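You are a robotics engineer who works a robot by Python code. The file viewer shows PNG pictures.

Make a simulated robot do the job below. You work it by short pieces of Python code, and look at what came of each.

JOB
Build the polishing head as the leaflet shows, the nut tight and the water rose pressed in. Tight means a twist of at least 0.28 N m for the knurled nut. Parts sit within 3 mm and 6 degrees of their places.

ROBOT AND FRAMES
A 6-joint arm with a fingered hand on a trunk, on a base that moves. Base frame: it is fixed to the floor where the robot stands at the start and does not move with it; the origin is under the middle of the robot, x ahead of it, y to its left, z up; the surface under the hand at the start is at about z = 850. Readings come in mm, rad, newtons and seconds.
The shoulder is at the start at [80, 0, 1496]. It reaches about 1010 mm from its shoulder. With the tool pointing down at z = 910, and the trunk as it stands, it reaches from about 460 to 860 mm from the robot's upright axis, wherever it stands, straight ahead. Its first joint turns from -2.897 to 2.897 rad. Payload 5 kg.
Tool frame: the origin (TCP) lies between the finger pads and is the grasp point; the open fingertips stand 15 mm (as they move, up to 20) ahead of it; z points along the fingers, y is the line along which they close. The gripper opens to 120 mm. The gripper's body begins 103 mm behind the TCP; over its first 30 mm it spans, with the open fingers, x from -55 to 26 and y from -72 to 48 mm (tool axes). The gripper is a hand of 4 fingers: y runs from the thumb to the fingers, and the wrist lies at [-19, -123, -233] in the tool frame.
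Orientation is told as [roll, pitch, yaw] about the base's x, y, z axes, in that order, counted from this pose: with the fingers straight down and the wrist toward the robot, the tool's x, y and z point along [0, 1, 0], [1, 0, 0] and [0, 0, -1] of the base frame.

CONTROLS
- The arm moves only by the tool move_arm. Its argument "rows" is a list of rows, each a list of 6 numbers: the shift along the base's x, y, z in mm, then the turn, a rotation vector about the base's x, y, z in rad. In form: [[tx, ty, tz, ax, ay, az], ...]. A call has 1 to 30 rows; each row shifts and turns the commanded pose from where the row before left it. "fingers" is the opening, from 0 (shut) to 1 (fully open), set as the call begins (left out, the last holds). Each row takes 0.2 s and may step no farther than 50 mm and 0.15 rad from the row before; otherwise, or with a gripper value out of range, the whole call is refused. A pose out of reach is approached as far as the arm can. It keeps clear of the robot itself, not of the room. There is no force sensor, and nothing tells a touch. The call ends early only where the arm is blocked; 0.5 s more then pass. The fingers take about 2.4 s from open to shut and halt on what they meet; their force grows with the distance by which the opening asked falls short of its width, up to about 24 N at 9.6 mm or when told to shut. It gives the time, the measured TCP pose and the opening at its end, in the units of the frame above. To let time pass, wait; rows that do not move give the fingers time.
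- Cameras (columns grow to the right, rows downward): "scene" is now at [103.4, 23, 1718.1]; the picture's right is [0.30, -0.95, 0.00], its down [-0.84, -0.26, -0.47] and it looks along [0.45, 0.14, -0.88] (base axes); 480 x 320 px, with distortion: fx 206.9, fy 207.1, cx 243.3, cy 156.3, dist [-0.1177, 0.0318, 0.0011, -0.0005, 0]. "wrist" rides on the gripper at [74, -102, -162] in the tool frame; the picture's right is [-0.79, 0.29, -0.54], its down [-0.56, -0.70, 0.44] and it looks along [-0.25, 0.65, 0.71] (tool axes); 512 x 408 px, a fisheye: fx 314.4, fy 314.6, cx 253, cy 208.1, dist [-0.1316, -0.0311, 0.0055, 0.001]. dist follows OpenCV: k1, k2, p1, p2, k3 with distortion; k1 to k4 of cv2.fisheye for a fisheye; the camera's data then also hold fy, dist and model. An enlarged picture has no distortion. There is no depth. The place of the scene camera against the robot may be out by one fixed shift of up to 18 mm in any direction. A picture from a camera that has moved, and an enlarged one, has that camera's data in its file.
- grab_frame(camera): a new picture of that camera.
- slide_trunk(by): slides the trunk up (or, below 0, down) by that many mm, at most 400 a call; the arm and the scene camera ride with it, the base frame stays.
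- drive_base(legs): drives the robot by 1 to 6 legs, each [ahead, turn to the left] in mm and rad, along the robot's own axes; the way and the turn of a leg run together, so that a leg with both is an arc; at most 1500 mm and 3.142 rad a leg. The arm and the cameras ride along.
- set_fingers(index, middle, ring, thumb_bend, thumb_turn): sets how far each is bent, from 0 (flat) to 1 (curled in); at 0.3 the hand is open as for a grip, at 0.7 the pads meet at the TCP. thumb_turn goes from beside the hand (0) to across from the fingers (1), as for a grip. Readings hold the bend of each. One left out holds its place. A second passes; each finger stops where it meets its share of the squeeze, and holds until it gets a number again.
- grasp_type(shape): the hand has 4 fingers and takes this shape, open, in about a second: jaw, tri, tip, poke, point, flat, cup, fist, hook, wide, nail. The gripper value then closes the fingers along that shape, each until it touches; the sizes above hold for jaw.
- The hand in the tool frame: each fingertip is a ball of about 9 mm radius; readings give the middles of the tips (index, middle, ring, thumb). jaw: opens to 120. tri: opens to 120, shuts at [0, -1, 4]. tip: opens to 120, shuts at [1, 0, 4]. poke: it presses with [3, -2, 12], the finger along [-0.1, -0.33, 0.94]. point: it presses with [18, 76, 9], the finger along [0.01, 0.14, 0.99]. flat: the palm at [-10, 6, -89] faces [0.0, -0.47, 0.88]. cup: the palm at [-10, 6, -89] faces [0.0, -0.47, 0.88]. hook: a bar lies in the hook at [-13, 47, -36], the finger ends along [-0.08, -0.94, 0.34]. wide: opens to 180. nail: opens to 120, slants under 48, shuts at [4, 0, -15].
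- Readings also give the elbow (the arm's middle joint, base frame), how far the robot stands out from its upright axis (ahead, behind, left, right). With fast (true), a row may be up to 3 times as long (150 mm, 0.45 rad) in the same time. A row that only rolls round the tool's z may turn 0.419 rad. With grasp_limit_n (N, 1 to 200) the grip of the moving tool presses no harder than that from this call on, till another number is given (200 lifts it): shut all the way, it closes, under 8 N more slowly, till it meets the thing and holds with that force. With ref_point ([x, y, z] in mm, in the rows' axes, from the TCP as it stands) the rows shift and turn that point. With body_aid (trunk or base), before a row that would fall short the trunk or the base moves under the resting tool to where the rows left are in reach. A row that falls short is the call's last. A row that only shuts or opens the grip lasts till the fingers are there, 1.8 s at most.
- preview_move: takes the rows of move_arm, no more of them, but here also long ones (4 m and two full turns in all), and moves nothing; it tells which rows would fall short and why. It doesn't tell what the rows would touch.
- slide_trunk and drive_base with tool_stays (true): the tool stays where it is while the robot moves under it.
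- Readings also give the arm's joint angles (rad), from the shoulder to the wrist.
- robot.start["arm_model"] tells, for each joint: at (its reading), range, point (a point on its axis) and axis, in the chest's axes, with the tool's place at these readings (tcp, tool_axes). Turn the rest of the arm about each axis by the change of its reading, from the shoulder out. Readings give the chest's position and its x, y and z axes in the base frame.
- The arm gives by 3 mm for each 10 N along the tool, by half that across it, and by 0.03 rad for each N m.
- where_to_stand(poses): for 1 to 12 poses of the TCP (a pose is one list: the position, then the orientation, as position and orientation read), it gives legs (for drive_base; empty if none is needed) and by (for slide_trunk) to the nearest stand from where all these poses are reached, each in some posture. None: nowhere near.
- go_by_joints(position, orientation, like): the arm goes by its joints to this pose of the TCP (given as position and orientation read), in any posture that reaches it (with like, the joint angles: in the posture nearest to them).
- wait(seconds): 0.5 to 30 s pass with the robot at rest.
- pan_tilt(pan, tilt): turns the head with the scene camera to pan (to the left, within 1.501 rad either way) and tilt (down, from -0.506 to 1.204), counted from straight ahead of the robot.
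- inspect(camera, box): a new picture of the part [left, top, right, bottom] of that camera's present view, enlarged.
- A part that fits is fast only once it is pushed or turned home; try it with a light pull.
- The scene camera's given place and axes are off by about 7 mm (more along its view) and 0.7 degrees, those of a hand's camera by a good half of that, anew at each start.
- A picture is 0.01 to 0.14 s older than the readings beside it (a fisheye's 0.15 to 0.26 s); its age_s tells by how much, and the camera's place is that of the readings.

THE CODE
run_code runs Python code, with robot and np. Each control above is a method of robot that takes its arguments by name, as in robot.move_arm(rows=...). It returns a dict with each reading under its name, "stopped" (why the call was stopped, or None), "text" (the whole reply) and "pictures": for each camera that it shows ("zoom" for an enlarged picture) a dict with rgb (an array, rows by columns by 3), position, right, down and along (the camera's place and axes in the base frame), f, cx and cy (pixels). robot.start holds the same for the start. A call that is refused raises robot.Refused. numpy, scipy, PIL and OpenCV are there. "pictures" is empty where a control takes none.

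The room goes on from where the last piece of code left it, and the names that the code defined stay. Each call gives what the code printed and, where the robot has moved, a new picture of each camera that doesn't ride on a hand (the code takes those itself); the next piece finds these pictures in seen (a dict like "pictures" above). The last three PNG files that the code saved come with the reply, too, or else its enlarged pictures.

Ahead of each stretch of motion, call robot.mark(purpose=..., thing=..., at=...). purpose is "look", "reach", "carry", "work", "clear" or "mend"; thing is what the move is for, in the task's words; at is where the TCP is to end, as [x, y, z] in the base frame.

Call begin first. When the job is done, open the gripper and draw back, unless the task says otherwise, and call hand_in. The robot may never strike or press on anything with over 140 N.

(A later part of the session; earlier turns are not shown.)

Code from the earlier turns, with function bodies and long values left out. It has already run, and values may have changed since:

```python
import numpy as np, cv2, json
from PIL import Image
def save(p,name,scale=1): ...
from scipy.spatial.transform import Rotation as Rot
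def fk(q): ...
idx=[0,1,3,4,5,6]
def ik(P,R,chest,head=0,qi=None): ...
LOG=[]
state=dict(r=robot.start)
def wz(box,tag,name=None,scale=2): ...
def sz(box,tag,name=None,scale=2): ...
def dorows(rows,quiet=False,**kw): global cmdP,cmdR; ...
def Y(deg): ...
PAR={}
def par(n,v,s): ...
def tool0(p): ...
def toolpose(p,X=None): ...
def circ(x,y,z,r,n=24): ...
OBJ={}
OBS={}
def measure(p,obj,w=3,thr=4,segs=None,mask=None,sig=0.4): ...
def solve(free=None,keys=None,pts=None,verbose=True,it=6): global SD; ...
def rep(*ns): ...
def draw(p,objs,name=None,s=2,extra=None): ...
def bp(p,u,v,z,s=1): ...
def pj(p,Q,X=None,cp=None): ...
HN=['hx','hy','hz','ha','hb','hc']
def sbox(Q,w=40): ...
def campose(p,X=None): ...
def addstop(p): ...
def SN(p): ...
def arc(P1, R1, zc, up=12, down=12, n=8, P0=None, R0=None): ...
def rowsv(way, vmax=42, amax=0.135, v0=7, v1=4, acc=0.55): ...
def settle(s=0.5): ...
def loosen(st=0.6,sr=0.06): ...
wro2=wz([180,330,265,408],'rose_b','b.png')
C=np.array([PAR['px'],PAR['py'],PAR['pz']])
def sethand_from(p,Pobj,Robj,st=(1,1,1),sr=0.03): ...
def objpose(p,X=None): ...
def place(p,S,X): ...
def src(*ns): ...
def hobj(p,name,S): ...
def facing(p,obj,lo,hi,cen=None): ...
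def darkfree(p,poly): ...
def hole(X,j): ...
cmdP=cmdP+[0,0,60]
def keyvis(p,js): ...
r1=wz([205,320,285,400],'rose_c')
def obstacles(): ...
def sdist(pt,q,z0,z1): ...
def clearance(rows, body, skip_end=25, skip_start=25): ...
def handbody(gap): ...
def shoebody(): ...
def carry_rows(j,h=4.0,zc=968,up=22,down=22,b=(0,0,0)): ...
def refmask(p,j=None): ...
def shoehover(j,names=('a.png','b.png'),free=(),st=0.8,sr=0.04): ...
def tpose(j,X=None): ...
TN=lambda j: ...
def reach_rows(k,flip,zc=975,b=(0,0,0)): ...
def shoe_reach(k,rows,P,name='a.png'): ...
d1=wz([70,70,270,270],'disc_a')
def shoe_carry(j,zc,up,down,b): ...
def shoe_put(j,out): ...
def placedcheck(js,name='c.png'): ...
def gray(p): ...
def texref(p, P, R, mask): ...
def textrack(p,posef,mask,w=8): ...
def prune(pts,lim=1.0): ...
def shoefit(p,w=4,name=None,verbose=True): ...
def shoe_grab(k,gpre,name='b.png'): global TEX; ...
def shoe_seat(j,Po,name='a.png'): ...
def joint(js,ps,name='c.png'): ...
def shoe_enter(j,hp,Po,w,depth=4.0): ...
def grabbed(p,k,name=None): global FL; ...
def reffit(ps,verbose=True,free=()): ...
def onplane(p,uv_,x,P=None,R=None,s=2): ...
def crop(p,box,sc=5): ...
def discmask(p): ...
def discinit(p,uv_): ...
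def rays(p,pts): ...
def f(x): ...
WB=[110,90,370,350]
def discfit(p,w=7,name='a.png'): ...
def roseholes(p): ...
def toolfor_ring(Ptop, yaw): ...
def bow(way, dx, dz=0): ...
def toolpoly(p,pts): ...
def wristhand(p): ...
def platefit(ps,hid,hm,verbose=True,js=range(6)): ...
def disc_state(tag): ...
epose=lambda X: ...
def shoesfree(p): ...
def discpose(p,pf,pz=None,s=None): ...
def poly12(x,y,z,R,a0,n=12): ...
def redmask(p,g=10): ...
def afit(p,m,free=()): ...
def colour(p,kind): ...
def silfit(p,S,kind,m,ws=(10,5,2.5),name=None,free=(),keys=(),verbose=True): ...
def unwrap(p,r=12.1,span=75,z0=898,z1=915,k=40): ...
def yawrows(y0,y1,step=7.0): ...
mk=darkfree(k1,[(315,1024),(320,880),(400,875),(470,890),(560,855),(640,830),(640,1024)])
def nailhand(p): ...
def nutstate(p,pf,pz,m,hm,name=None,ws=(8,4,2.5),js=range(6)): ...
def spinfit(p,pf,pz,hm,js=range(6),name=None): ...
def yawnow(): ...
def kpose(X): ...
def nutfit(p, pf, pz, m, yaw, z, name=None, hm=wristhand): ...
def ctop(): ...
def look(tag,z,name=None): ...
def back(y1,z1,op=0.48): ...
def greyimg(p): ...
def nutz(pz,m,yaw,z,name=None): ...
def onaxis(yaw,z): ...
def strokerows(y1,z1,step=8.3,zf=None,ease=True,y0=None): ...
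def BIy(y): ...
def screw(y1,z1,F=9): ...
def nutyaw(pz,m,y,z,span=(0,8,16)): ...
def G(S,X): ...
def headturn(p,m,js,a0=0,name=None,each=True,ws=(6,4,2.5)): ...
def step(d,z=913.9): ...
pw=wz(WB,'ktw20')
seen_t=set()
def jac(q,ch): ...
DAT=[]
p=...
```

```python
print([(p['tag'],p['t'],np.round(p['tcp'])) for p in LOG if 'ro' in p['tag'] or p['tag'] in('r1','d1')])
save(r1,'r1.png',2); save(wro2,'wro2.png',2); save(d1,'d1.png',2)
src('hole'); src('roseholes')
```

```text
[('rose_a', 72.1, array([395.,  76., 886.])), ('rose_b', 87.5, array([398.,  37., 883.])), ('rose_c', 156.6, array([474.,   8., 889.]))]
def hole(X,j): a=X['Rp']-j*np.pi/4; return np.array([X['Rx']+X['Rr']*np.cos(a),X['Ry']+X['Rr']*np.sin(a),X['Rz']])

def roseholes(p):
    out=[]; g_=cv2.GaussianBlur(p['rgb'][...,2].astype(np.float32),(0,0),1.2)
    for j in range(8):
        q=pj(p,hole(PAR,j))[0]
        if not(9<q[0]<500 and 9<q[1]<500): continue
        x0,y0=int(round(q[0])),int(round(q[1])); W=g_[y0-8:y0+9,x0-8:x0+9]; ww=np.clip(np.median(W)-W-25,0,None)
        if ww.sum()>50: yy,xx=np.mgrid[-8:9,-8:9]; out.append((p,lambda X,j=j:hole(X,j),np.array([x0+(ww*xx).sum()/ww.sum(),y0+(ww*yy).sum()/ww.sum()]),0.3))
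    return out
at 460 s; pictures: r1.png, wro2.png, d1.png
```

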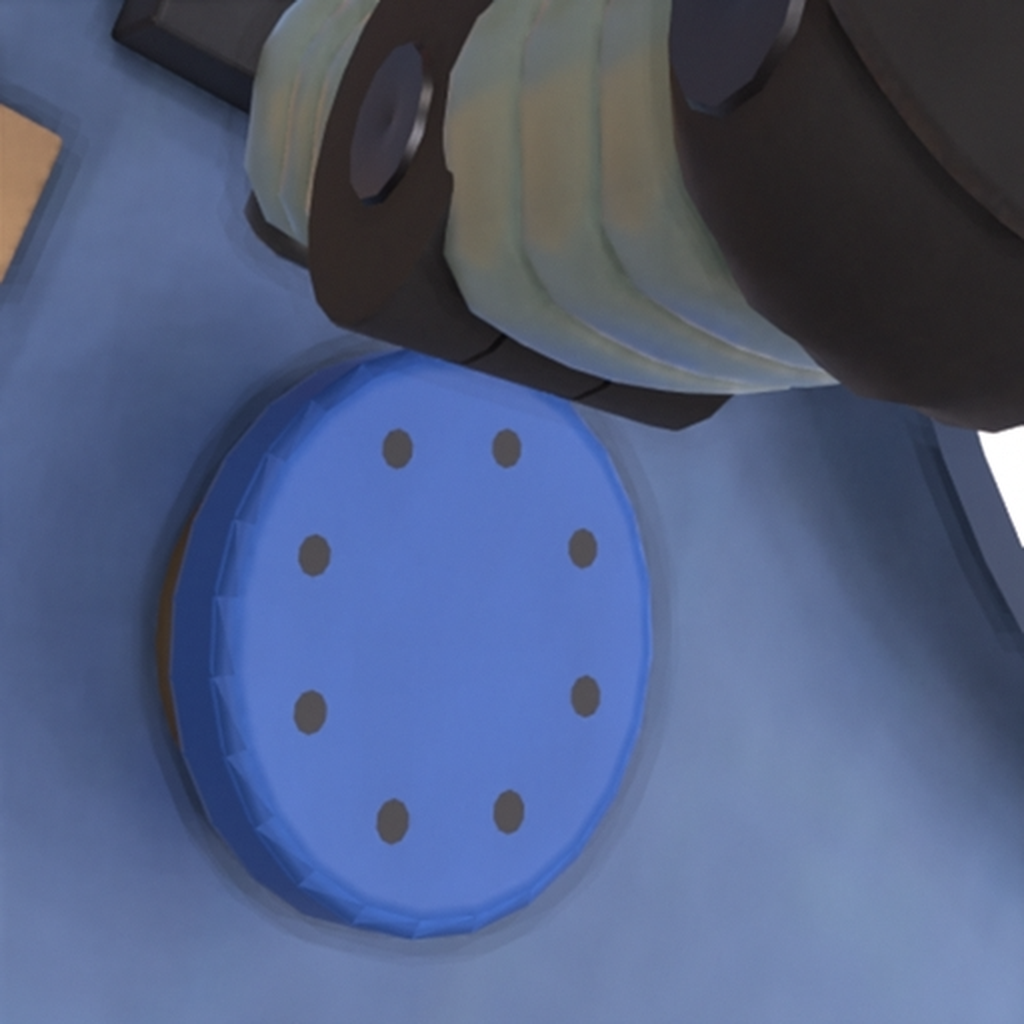

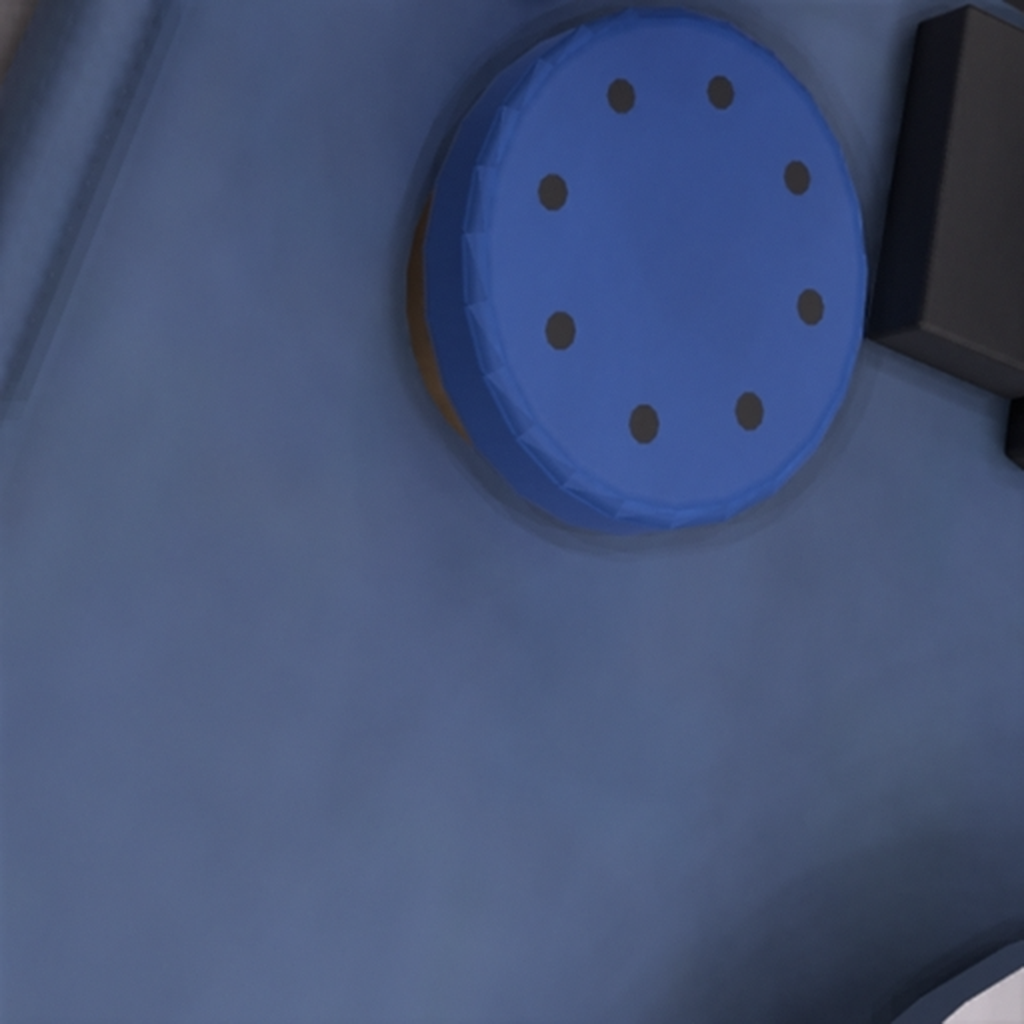

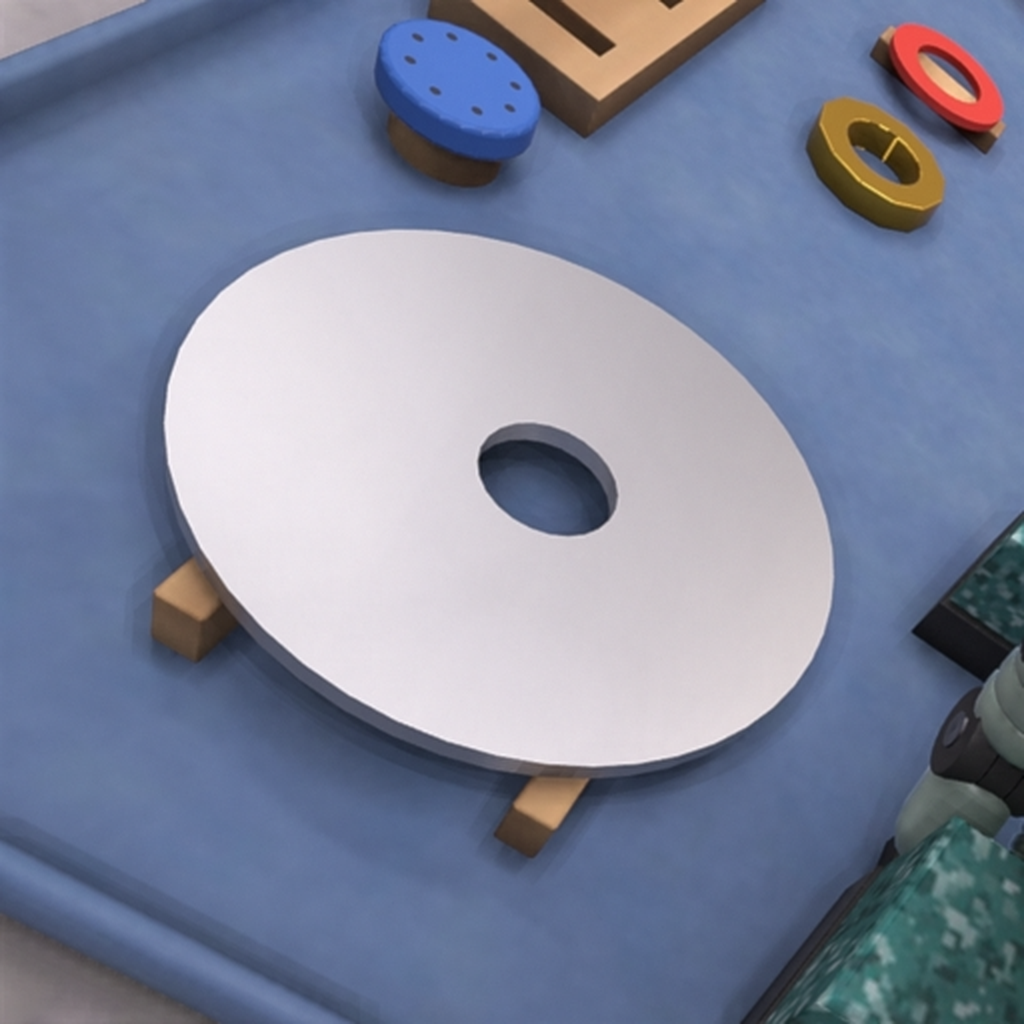

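```python
par('QR',17.5,1.5); par('Qb',1.2,0.8); par('Qh',7.5,1.5); par('Qe',0.8,0.5)
OBJ['Qto']=lambda X: circ(X['Rx'],X['Ry'],X['Rz']-X['Qb'],X['QR'],32)
OBJ['Qbo']=lambda X: circ(X['Rx'],X['Ry'],X['Rz']-X['Qh'],X['QR'],32)
def bluish(p):
    im=cv2.GaussianBlur(p['rgb'],(0,0),0.6).astype(float)+3; s=np.clip((im[...,2]/im[...,0]-1.85)/0.35,0,1)
    q=dict(p); q.pop('sm',None); q['rgb']=np.repeat((s*200).astype(np.uint8)[...,None],3,2); return q
Image.fromarray(np.hstack([bluish(p)['rgb'] for p in (r1,wro2,d1)])).save('bl.png')
mr=darkfree(r1,[(250,0),(1024,0),(1024,450),(580,420),(400,365),(300,340)])
for w in (14,8,4,3):
    ks=[]
    for p,m in ((r1,mr),(wro2,None),(d1,None)):
        q=bluish(p); ww=w if p is not d1 else min(w,5)
        measure(q,'Qto',w=ww,mask=m,segs=facing(q,'Qto',-1,-0.15),thr=15); measure(q,'Qbo',w=ww,mask=m,segs=facing(q,'Qbo',0.2,1),thr=15); ks+=[(q['i'],'Qto'),(q['i'],'Qbo')]
    pts=roseholes(r1)+roseholes(wro2)
    solve(['QR','Qb','Qh','Rx','Ry','Rz','Rr','Rp']+SN(r1)+SN(wro2)+SN(d1),ks,pts,verbose=w<4)
rep('QR','Qb','Qh','Rx','Ry','Rz','Rr','Rp')
draw(r1,['Qto','Qbo'],'r1.png',2); draw(d1,['Qto','Qbo',circ(PAR['Rx'],PAR['Ry'],855.9,12.5)],'d1.png',2)
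for k in ks: OBS.pop(k,None)
print('rack corner',bp(d1,600,96,867.5,2),bp(d1,435,3,867.5,2),'tray rim',bp(d1,5,90,866,2),bp(d1,200,10,866,2))
```

```text
rose_c/Qto:12,0.22 rose_c/Qbo:17,0.36 rose_b/Qto:14,0.35 rose_b/Qbo:12,0.39 disc_a/Qto:16,0.16 disc_a/Qbo:14,0.21
pts [[-0.0, 0.3], [0.1, -0.0], [0.1, -0.2], [-0.0, 0.2]]
QR=16.27(0.05)  Qb=1.18(0.08)  Qh=7.25(0.09)  Rx=408.64(0.28)  Ry=-18.33(0.30)  Rz=875.86(0.43)  Rr=10.94(0.04)  Rp=2.45(0.00)
rack corner [421.08  20.53 867.5 ] [385.28   5.45 867.5 ] tray rim [373.46 -91.99 866.  ] [369.56 -45.07 866.  ]
at 460 s; pictures: bl.png, r1.png, d1.png
```

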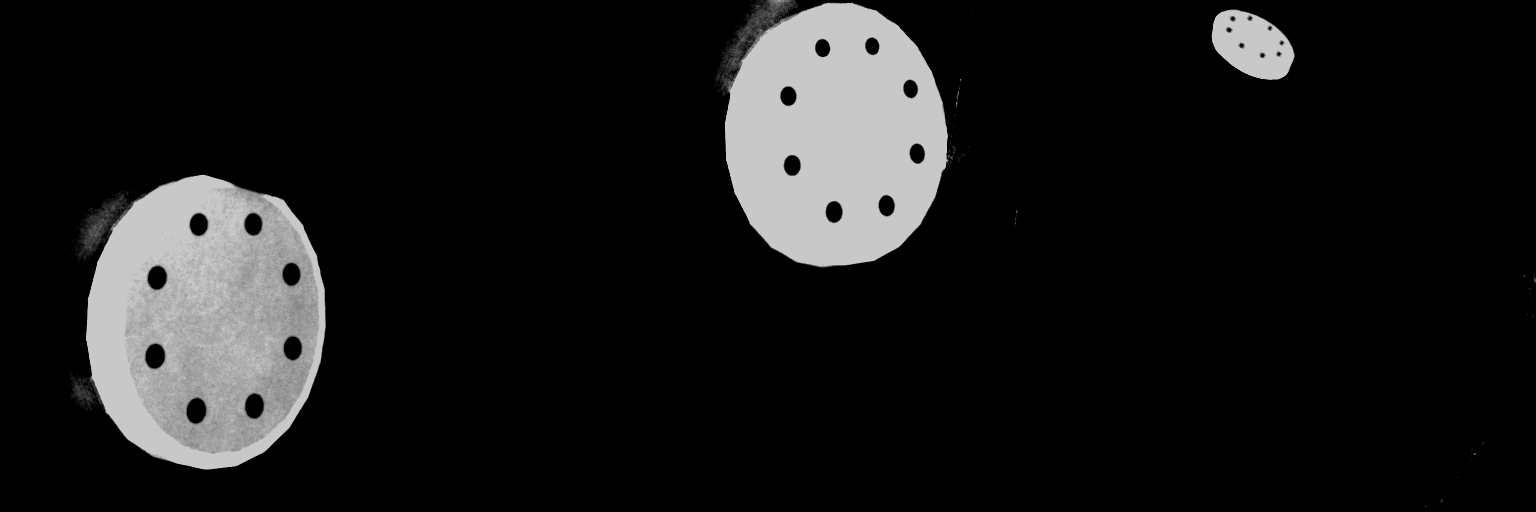

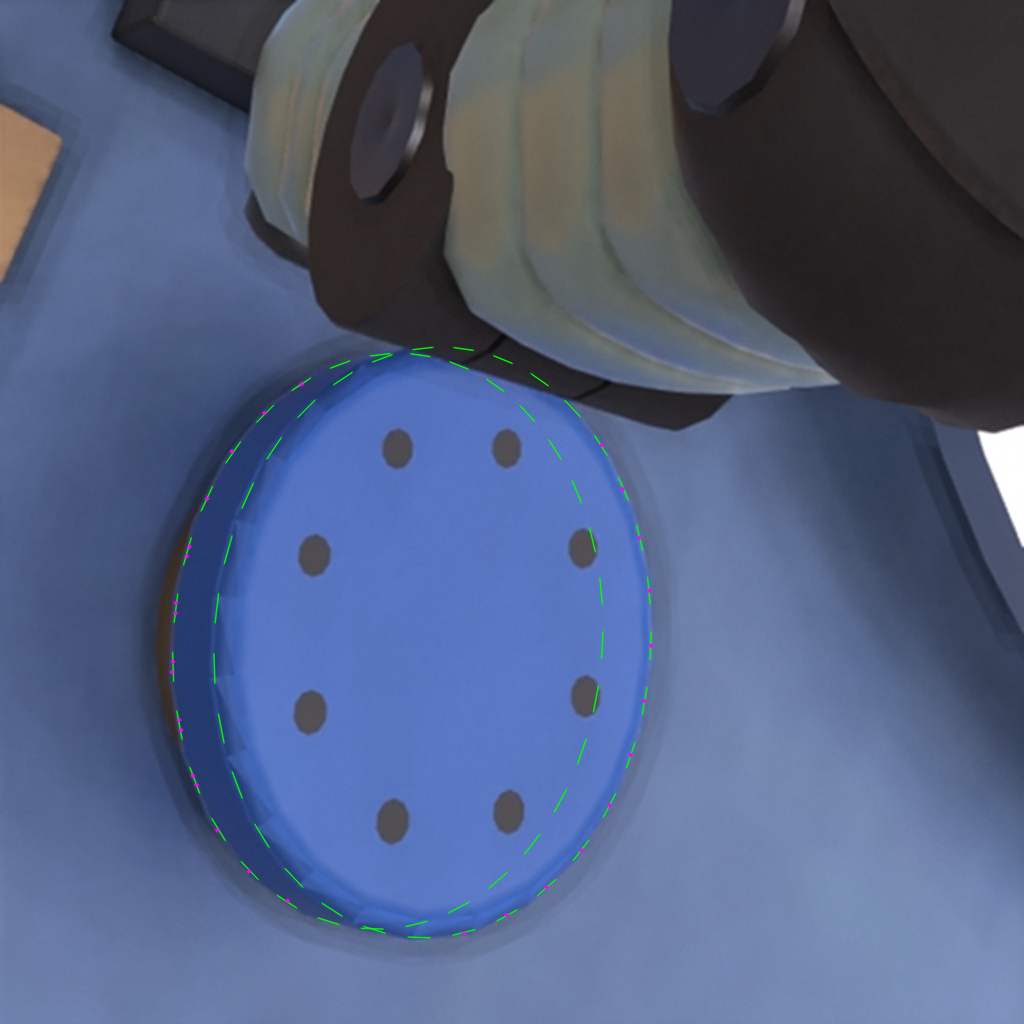

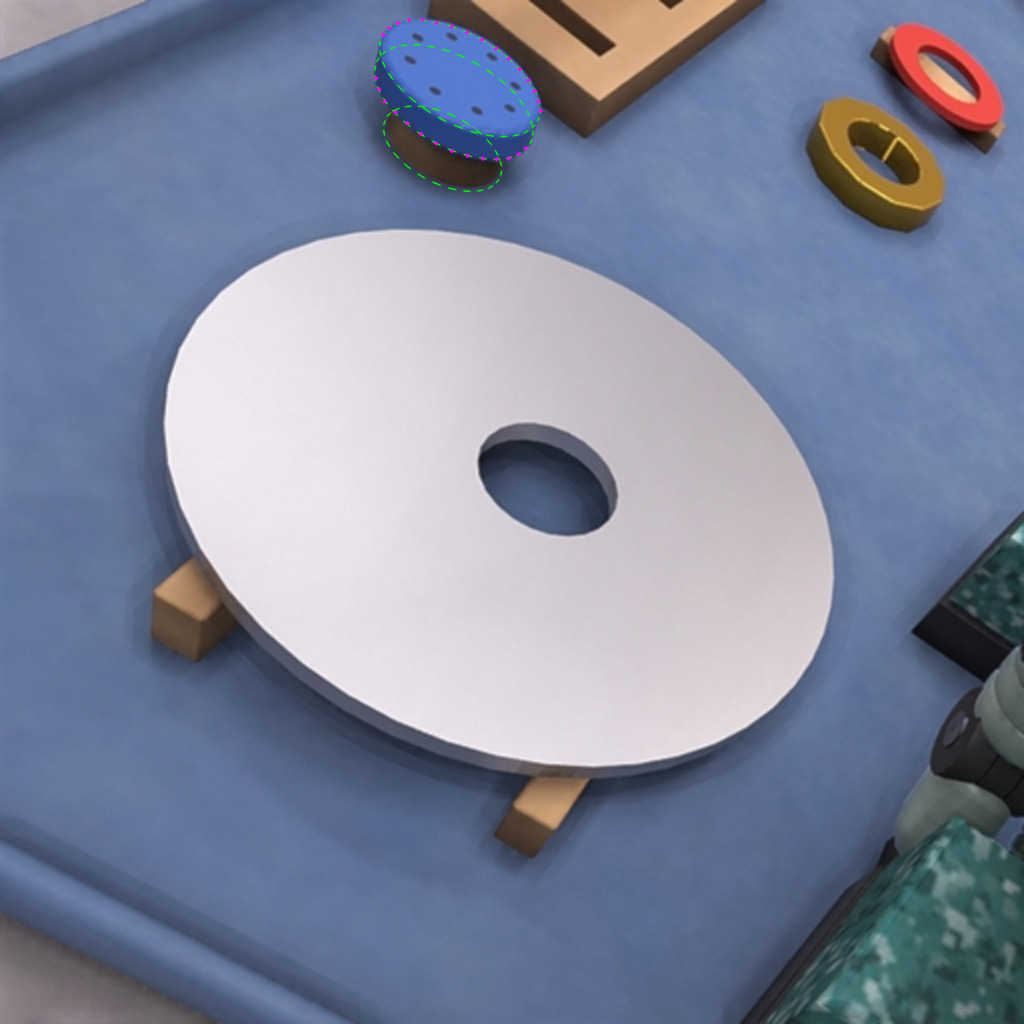

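```python
RC=np.array([408.2,-18.4,876.6])
for y in (-75,-60,-45,0,45,60,75,90):
    way=bow(arc(RC+[0,0,1],Y(y),956,up=34,down=20),45)
    rows=rowsv(way); t=robot.preview_move(rows=rows[:30])['text']; print(y,len(rows),t[:330].split('fingertips')[0])
print([(p['tag'],np.round(p['tcp']),round(float(np.degrees(p['ori'][2])))) for p in LOG if p['tag'] in('rose_a','rose_b')])
```

```text
-75 17 every row is in reach

-60 17 would fall short: row 15, 16 (row 15: the arm would meet the robot's body; short by 11.0 mm and 0.0 rad; the last pose is in reach with the trunk moved by -100.0 mm; with body_aid the robot looks for a place from which the rows are in reach)

-45 17 would fall short: row 13, 14, 15, 16, 17 (row 13: the arm would meet the robot's body; short by 20.0 mm and 0.017 rad; the last pose is in reach with the trunk moved by -150.0 mm; with body_aid the robot looks for a place from which the rows are in reach)

0 17 would fall short: row 11, 12, 13, 14, 15, 16, 17 (row 11: the arm would meet the robot's body; short by 5.0 mm and 0.0 rad; no clear posture reaches the last pose from here; it does with the base -100.0 mm ahead and 0.0 to the left; it does with the tool turned by [0.0, 0.262, 0.0] rad about the base axes; with body_aid the robo
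45 17 every row is in reach

60 17 every row is in reach

75 18 every row is in reach

90 20 every row is in reach

[('rose_a', array([395.,  76., 886.]), 92), ('rose_b', array([398.,  37., 883.]), 92)]
at 460 s; pictures: scene
```

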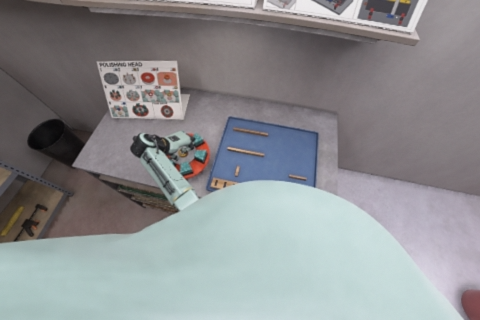

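```python
YR=45.; Ph=RC+np.array([-0.2,-1.2,17])
way=bow(arc(Ph,Y(YR),956,up=33,down=6),45)
rows=rowsv(way); t=robot.preview_move(rows=rows)['text']; print(t); assert t.startswith('every row')
P=cmdP.copy()
for w in rows: P=P+w[:3]; print(np.round(P),end=' ')
robot.mark(purpose='reach',thing='water rose',at=[float(RC[0]),float(RC[1]),877.6])
dorows(rows,quiet=True,fingers=0.335,grasp_limit_n=8); settle()
q1=wz([190,190,320,320],'q1'); draw(q1,['Qto','Qbo'],'q1.png',2); q1w=wz(WB,'q1w','q1w.png')
```

```text
every row is in reach
fingertips at the last pose, as now bent (base frame): [[427.0, 16.0, 890.0], [442.0, 0.0, 891.0], [425.0, -48.0, 961.0], [380.0, -46.0, 891.0]]
[460. 424. 924.] [460. 424. 943.] [464. 395. 954.] [469. 356. 958.] [472. 316. 958.] [476. 276. 958.] [476. 236. 957.] [477. 196. 956.] [472. 157. 952.] [467. 118. 949.] [456.  79. 943.] [444.  42. 936.] [428.  10. 925.] [418.  -7. 914.] [411. -16. 904.] [408. -20. 898.] [408. -20. 894.] t 464.7 stopped None pos [407.2, -18.1, 893.7] ori [0.001, 0.005, 0.787] gap 41.1
  cmd [408.  -19.6 893.6] [0.   0.   0.79] err [-0.8  1.5  0.1] [-3.  4.  2.] tips [[11.3, 28.7, 5.0], [-11.7, 29.3, 4.3], [-33.0, -8.2, -65.2], [0.1, -30.2, 3.2]] chest [0.8, 0.6, 1511.0]
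at 465 s; pictures: scene, q1.png, q1w.png
```

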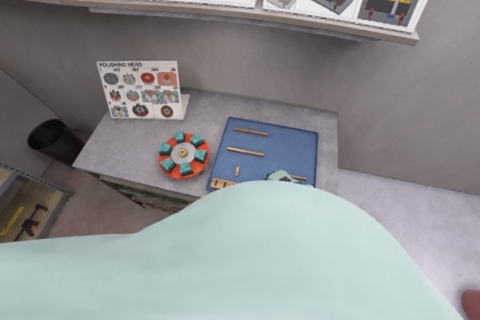

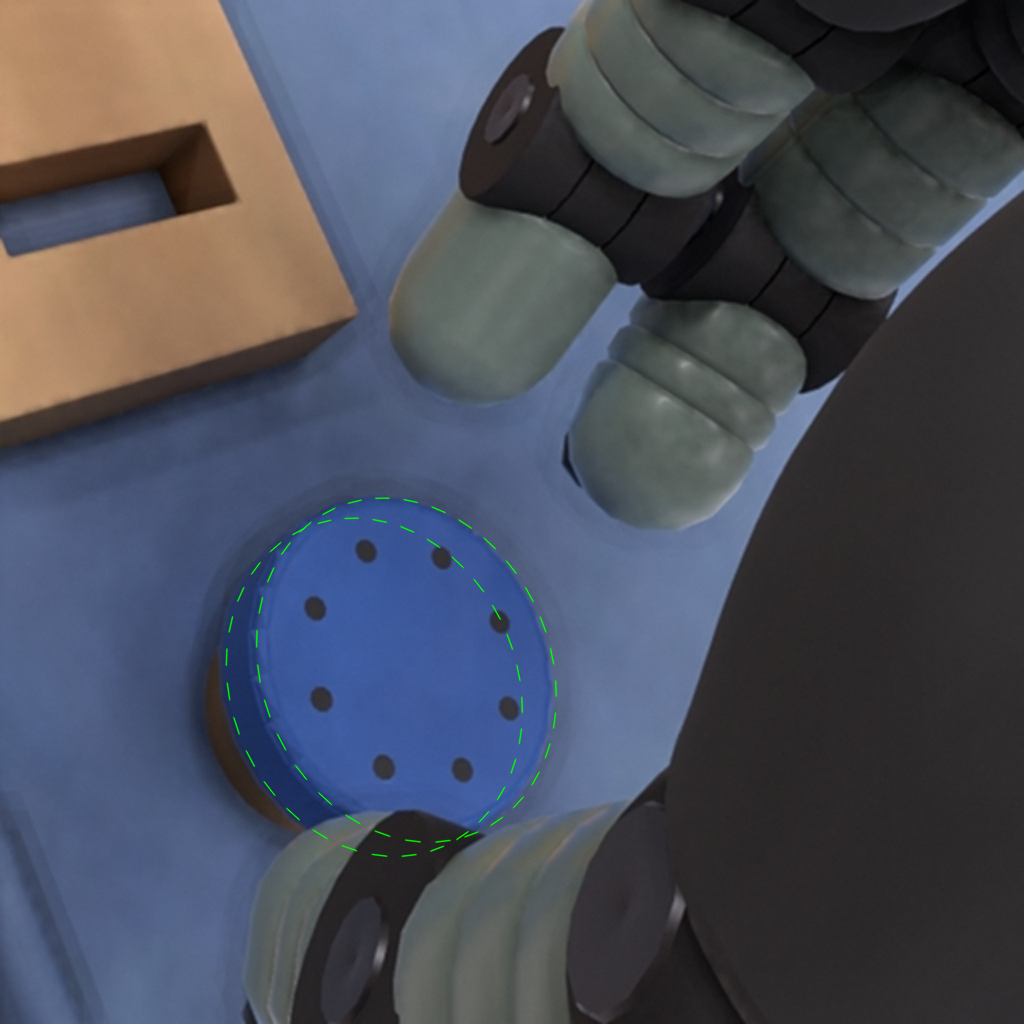

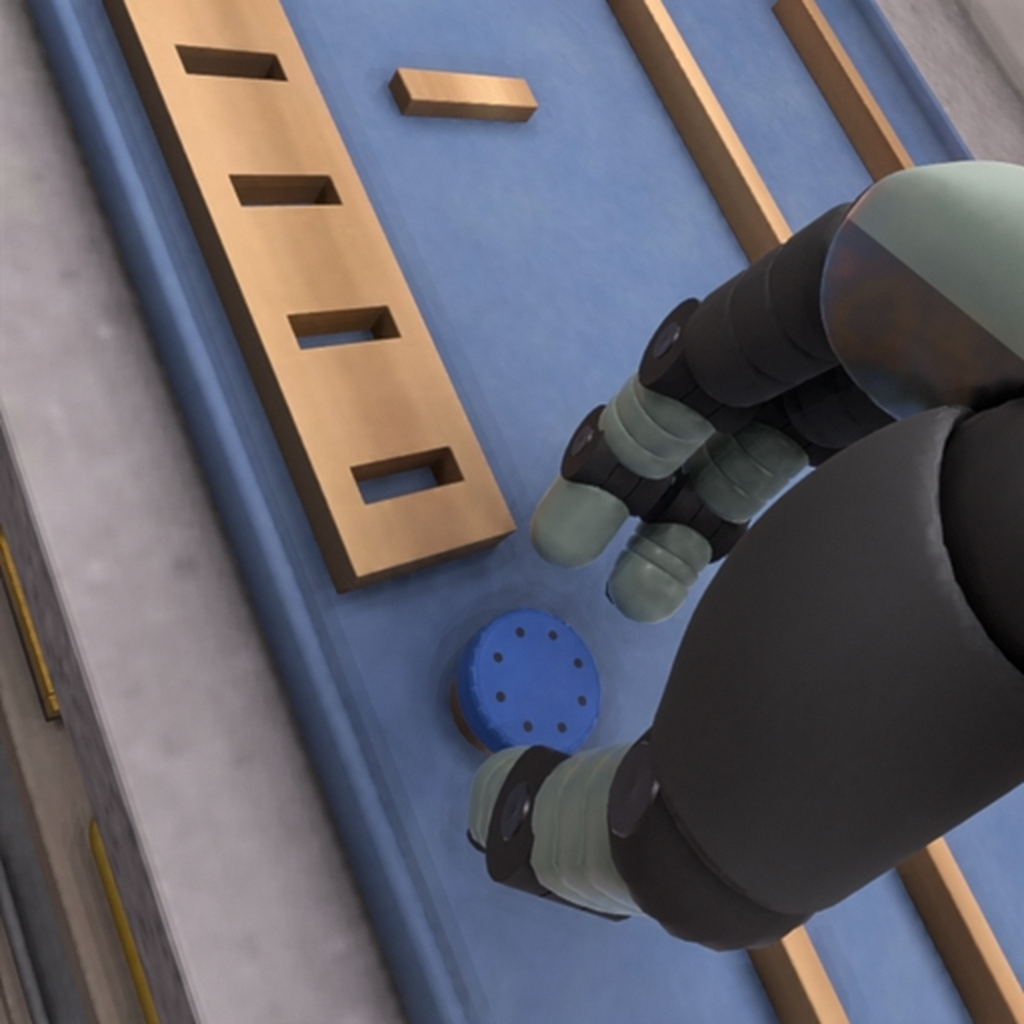

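```python
def findholes(p,guess,rad=9):
    g_=cv2.GaussianBlur(p['rgb'][...,2].astype(np.float32),(0,0),1.0); out=[]
    for j,q in enumerate(guess):
        ok=True
        for it in range(3):
            x0,y0=int(round(q[0])),int(round(q[1]))
            if not(rad<x0<g_.shape[1]-rad-1 and rad<y0<g_.shape[0]-rad-1): ok=False; break
            W=g_[y0-rad:y0+rad+1,x0-rad:x0+rad+1]; ww=np.clip(np.percentile(W,65)*0.78-W,0,None)
            if ww.sum()<60: ok=False; break
            yy,xx=np.mgrid[-rad:rad+1,-rad:rad+1]; q=np.array([x0+(ww*xx).sum()/ww.sum(),y0+(ww*yy).sum()/ww.sum()])
        if ok and (ww>0).sum()<0.45*ww.size and max(ww[0].max(),ww[-1].max(),ww[:,0].max(),ww[:,-1].max())==0: out.append((j,q))
    return out
def hpts(p,rad): return [(p,lambda X,j=j:hole(X,j),uv,0.25) for j,uv in findholes(p,pj(p,np.array([hole(PAR,j) for j in range(8)])),rad)]
addstop(q1); mq=darkfree(q1,[(280,1024),(285,820),(400,800),(490,820),(640,790),(640,1024)])
for w in (6,3):
    ks=[]
    for p,m in ((r1,mr),(wro2,None),(d1,None),(q1,mq)):
        q=bluish(p); measure(q,'Qto',w=w,mask=m,segs=facing(q,'Qto',-1,-0.15),thr=15); measure(q,'Qbo',w=w,mask=m,segs=facing(q,'Qbo',0.2,1),thr=15); ks+=[(q['i'],'Qto'),(q['i'],'Qbo')]
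    pts=hpts(r1,16)+hpts(wro2,16)+hpts(q1,11)
    solve(['QR','Qb','Qh','Rx','Ry','Rz','Rr','Rp']+SN(r1)+SN(wro2)+SN(d1)+SN(q1),ks,pts,verbose=w<4)
for k in ks: OBS.pop(k,None)
rep('QR','Qb','Qh','Rx','Ry','Rz','Rr','Rp'); rep(*SN(q1))
P,R=toolpose(q1); print('in tool',R.T@(np.array([PAR['Rx'],PAR['Ry'],PAR['Rz']])-P),'tool',P,'rack corner',bp(q1,357,315,867.5,2))
sI=sz(sbox(C+[0,0,15],45),'sI','sI.png',2)
```

```text
rose_c/Qto:12,0.21 rose_c/Qbo:17,0.37 rose_b/Qto:14,0.28 rose_b/Qbo:12,0.46 disc_a/Qto:16,0.16 disc_a/Qbo:14,0.20 q1/Qto:16,0.14 q1/Qbo:9,0.10
pts [[-0.0, 0.0], [0.0, 0.1], [0.0, 0.1], [0.0, 0.1], [-0.0, 0.0], [-0.0, 0.0], [-0.1, -0.0], [-0.1, -0.1], [-0.0, -0.0], [0.1, -0.1], [0.1, -0.1], [0.1, -0.0], [0.1, 0.0], [-0.0, 0.1], [-0.1, 0.1], [-0.0, 0.0], [0.1, 0.0], [0.1, 0.1], [0.0, -0.0], [-0.1, -0.0], [-0.1, -0.1], [-0.1, -0.0], [-0.1, 0.0], [0.1, -0.0]]
QR=16.28(0.04)  Qb=1.23(0.05)  Qh=7.31(0.06)  Rx=408.58(0.25)  Ry=-18.19(0.25)  Rz=875.75(0.39)  Rr=10.95(0.02)  Rp=2.45(0.00)
s464.7x=0.28(0.29)  s464.7y=-0.14(0.25)  s464.7z=0.03(0.27)  s464.7a=-0.0002(0.0014)  s464.7b=-0.0000(0.0014)  s464.7c=0.0001(0.0013)
in tool [-0.59  1.17 18.13] tool [407.41 -18.57 893.89] rack corner [421.93  18.25 867.5 ]
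at 465 s; pictures: sI.png
```

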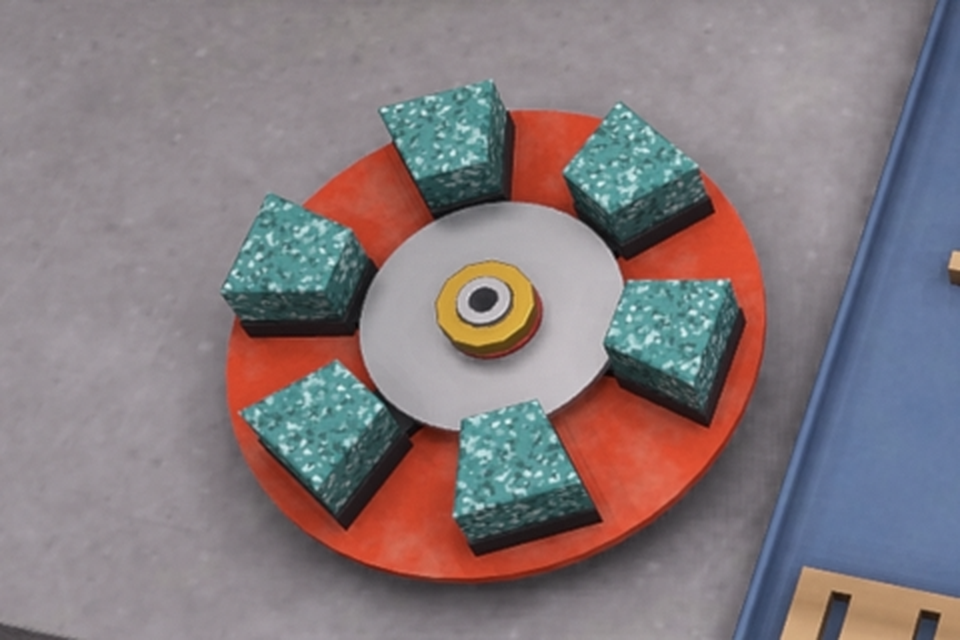

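```python
R=toolpose(q1)[1]; d=R@np.array([-0.4,0.7,0]); dz=-17.1
rows=[[float(d[0]*a),float(d[1]*a),float(dz*b),0,0,0] for a,b in ((0.5,0.15),(0.5,0.25),(0,0.27),(0,0.2),(0,0.13))]
dorows(rows,quiet=True,fingers=0.305); settle()
FL=Y(0).T
RS=dict(to=circ(0,0,-PAR['Qb'],PAR['QR'],32),bo=circ(0,0,-PAR['Qh'],PAR['QR'],32))
RH=np.array([[PAR['Rr']*np.cos(a),PAR['Rr']*np.sin(a),0] for a in PAR['Rp']-np.arange(8)*np.pi/4])
def rosefit(p,m,name=None,rad=11,verbose=True):
    addstop(p); q=bluish(p)
    for it,w in enumerate((8,4,2.5)):
        ks=[]; P,R=objpose(p); cp=campose(p)[0]
        for n in RS:
            hobj(p,'h_'+n,RS[n]); W=place(p,RS[n],PAR).mean(1); rad_=(W-P)[:,:2]; rad_/=np.linalg.norm(rad_,axis=1)[:,None]; v=(cp-W)[:,:2]; v/=np.linalg.norm(v,axis=1)[:,None]; c=(rad_*v).sum(1)
            measure(q,'h_'+n,w=w,segs=np.where(c<-0.15 if n=='to' else c>0.2)[0],mask=m,thr=15); ks.append((p['i'],'h_'+n))
        pts=[(p,lambda X,j=j:place(p,RH[j],X),uv,0.25) for j,uv in findholes(p,pj(p,place(p,RH,PAR)),rad)]
        solve(HN,ks,pts,verbose=verbose and it==2)
    if name: draw(p,['h_to','h_bo'],name,2)
    for k in ks: OBS.pop(k,None)
    if verbose: rep(*HN)
q2=wz([190,190,320,320],'q2'); addstop(q2)
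sethand_from(q2,np.array([PAR['Rx'],PAR['Ry'],PAR['Rz']]),np.eye(3),st=(2,2,2),sr=0.06)
mq2=darkfree(q2,[(280,1024),(285,810),(400,780),(490,800),(640,770),(640,1024)])
rosefit(q2,mq2,'q2.png')
```

```text
t 466.5 stopped None pos [408.7, -18.1, 878.3] ori [0.001, 0.005, 0.787] gap 37.5
  cmd [408.78 -19.39 876.5 ] [0.   0.   0.79] err [-0.08  1.29  1.8 ] [-3.  4.  2.] tips [[11.9, 28.5, 5.0], [-11.3, 27.3, 3.9], [-32.8, -7.9, -66.7], [-0.4, -27.8, 3.2]] chest [0.7, 0.7, 1511.0]
q2/h_to:16,0.18 q2/h_bo:9,0.20
pts [[0.1, 0.1], [0.2, -0.0], [0.1, -0.1], [-0.1, -0.2], [-0.1, -0.1], [-0.2, -0.1], [-0.1, 0.1], [-0.0, 0.1]]
hx=0.65(0.08)  hy=0.18(0.11)  hz=2.24(0.18)  ha=-0.0075(0.0029)  hb=0.0042(0.0030)  hc=0.7861(0.0018)
at 467 s; pictures: scene, q2.png
```

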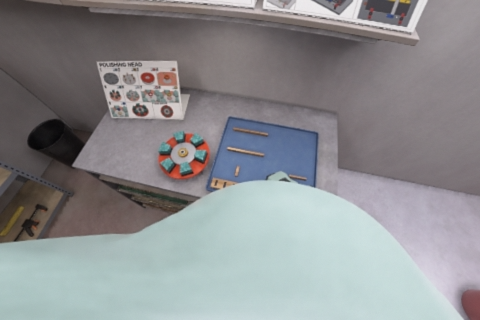

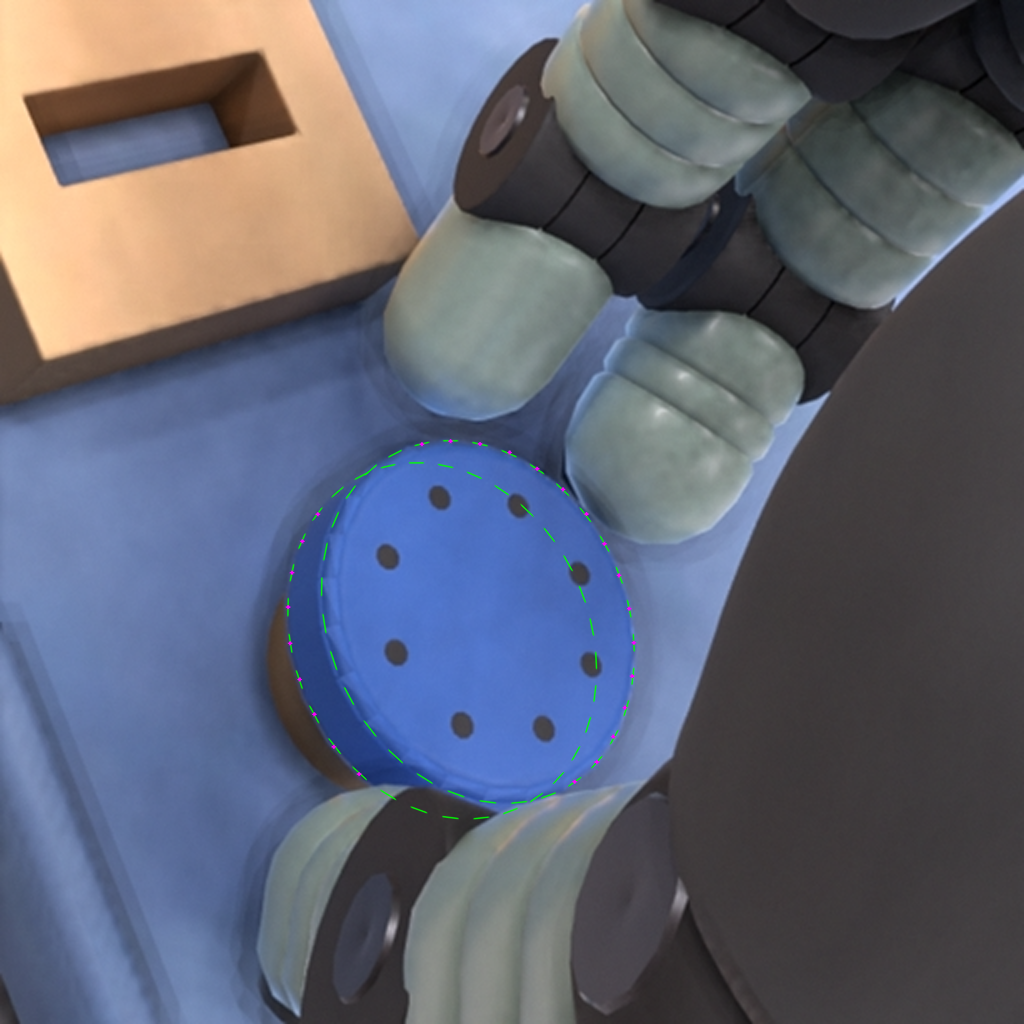

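```python
d=toolpose(q2)[1]@np.array([0.6,1.3,0])
dorows([[float(d[0]*0.3),float(d[1]*0.3),-1.2,0,0,0],[float(d[0]*0.7),float(d[1]*0.7),-0.6,0,0,0],[0]*6,[0]*6,[0]*6],quiet=True,fingers=0.0,grasp_limit_n=8); settle()
q3=wz([190,190,320,320],'q3'); loosen(2,0.05)
mq3=darkfree(q3,[(290,1024),(300,760),(420,725),(500,750),(660,730),(680,1024)])&darkfree(q3,[(400,400),(400,450),(450,480),(520,475),(555,500),(580,560),(640,600),(700,560),(600,400)])
rosefit(q3,mq3,'q3.png')
```

```text
t 468.5 stopped None pos [409.9, -17.3, 875.7] ori [0.001, 0.005, 0.787] gap 24.8
  cmd [409.27 -18.04 874.7 ] [0.   0.   0.79] err [0.63 0.74 1.  ] [-3.  4.  2.] tips [[12.9, 18.7, 5.2], [-11.1, 18.0, 4.8], [-32.6, -7.2, -73.3], [0.0, -26.0, 3.2]] chest [0.7, 0.7, 1511.0]
q3/h_to:4,0.27 q3/h_bo:7,0.12
pts [[0.1, 0.0], [0.0, 0.0], [0.0, 0.1], [-0.1, -0.0], [-0.1, 0.0], [-0.1, -0.2], [0.1, 0.0]]
hx=-0.23(0.10)  hy=-2.48(0.14)  hz=0.48(0.23)  ha=-0.0035(0.0040)  hb=0.0016(0.0039)  hc=0.8048(0.0021)
at 468 s; pictures: scene, q3.png
```

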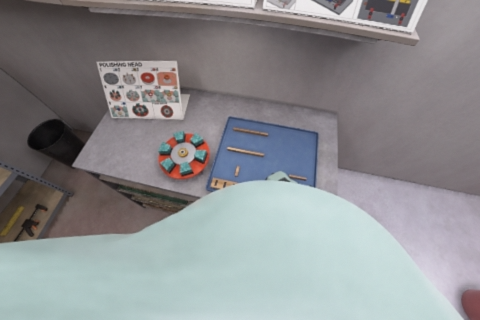

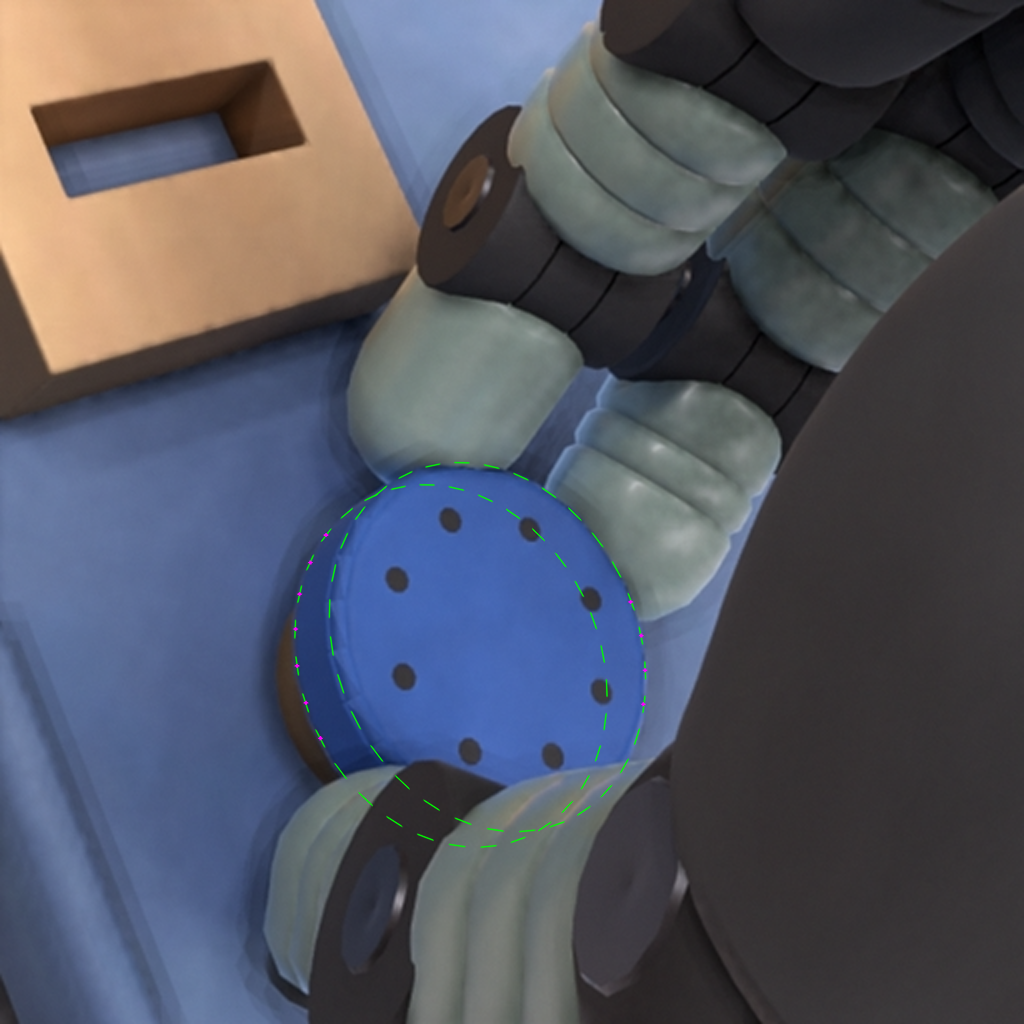

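```python
robot.mark(purpose='carry',thing='water rose',at=[460.,427.,924.])
dorows([[0,0,3,0,0,0],[0,0,5,0,0,0],[0,0,6,0,0,0],[0,0,8,0,0,0]],quiet=True); settle()
q4=wz([190,190,320,320],'q4'); loosen(2,0.05); rosefit(q4,mq3,'q4.png')
```

```text
t 470.2 stopped None pos [410.0, -16.7, 898.7] ori [0.001, 0.005, 0.787] gap 25.1
  cmd [409.27 -18.04 896.7 ] [0.   0.   0.79] err [0.73 1.34 2.  ] [-3.  4.  2.] tips [[11.0, 17.5, 5.2], [-11.1, 18.0, 4.8], [-32.5, -5.9, -77.5], [0.0, -26.0, 3.2]] chest [0.7, 0.7, 1511.0]
q4/h_to:5,0.23 q4/h_bo:7,0.35
pts [[0.2, 0.1], [0.1, 0.2], [-0.0, 0.2], [-0.1, 0.1], [-0.1, -0.1], [-0.1, -0.3], [0.2, -0.0]]
hx=-0.58(0.11)  hy=-2.31(0.15)  hz=0.98(0.25)  ha=-0.0052(0.0040)  hb=0.0124(0.0038)  hc=0.8080(0.0020)
at 470 s; pictures: scene, q4.png
```

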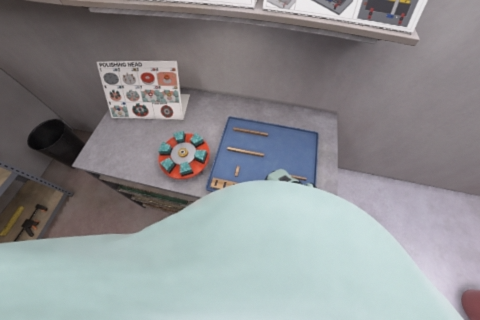

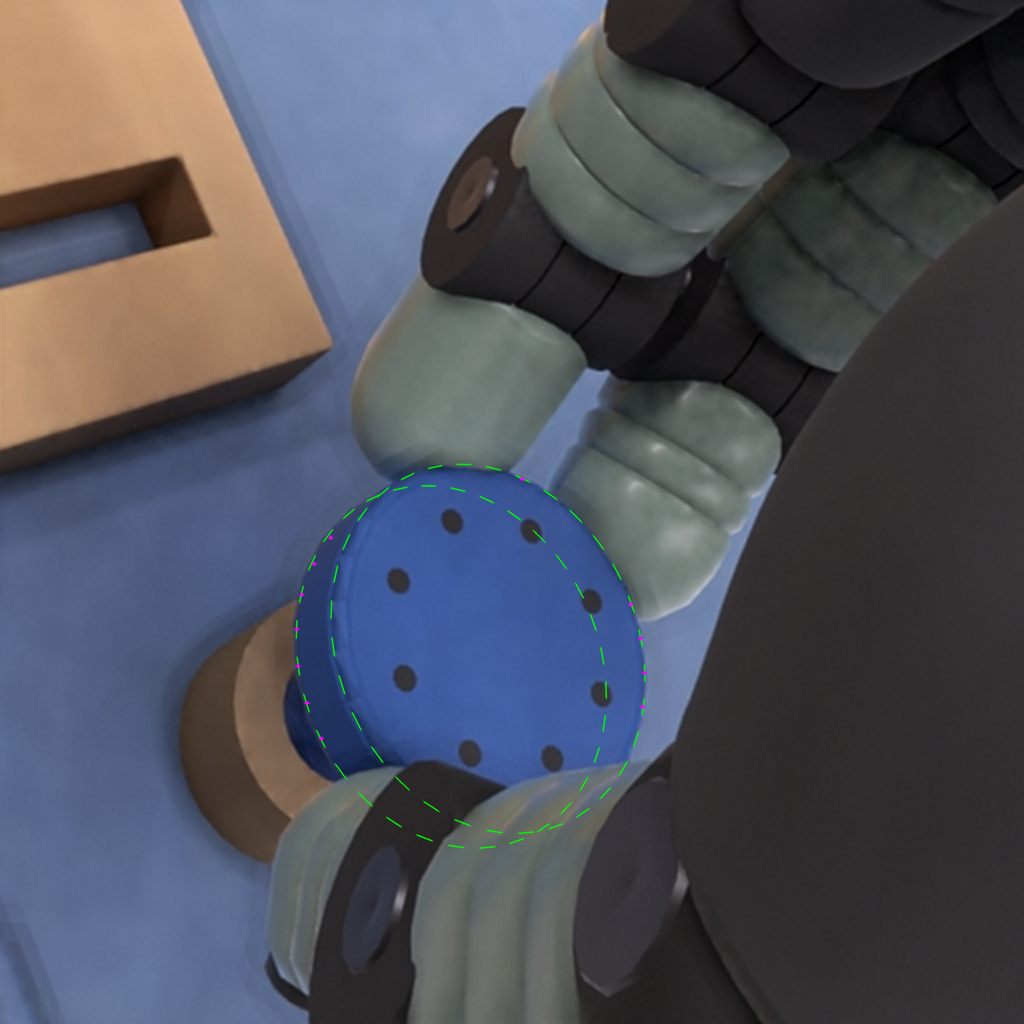

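```python
q4y=wz([205,255,255,305],'q4y'); 
im=draw(q4y,[circ(PAR['Rx'],PAR['Ry'],867.9,7,36),circ(PAR['Rx'],PAR['Ry'],867.9,12,36),circ(PAR['Rx'],PAR['Ry'],855.9,12,36)],None,2)
Image.fromarray(np.clip(im.astype(float)*1.8,0,255).astype(np.uint8)).save('q4y.png')
```

```text
at 470 s; pictures: q4y.png
```

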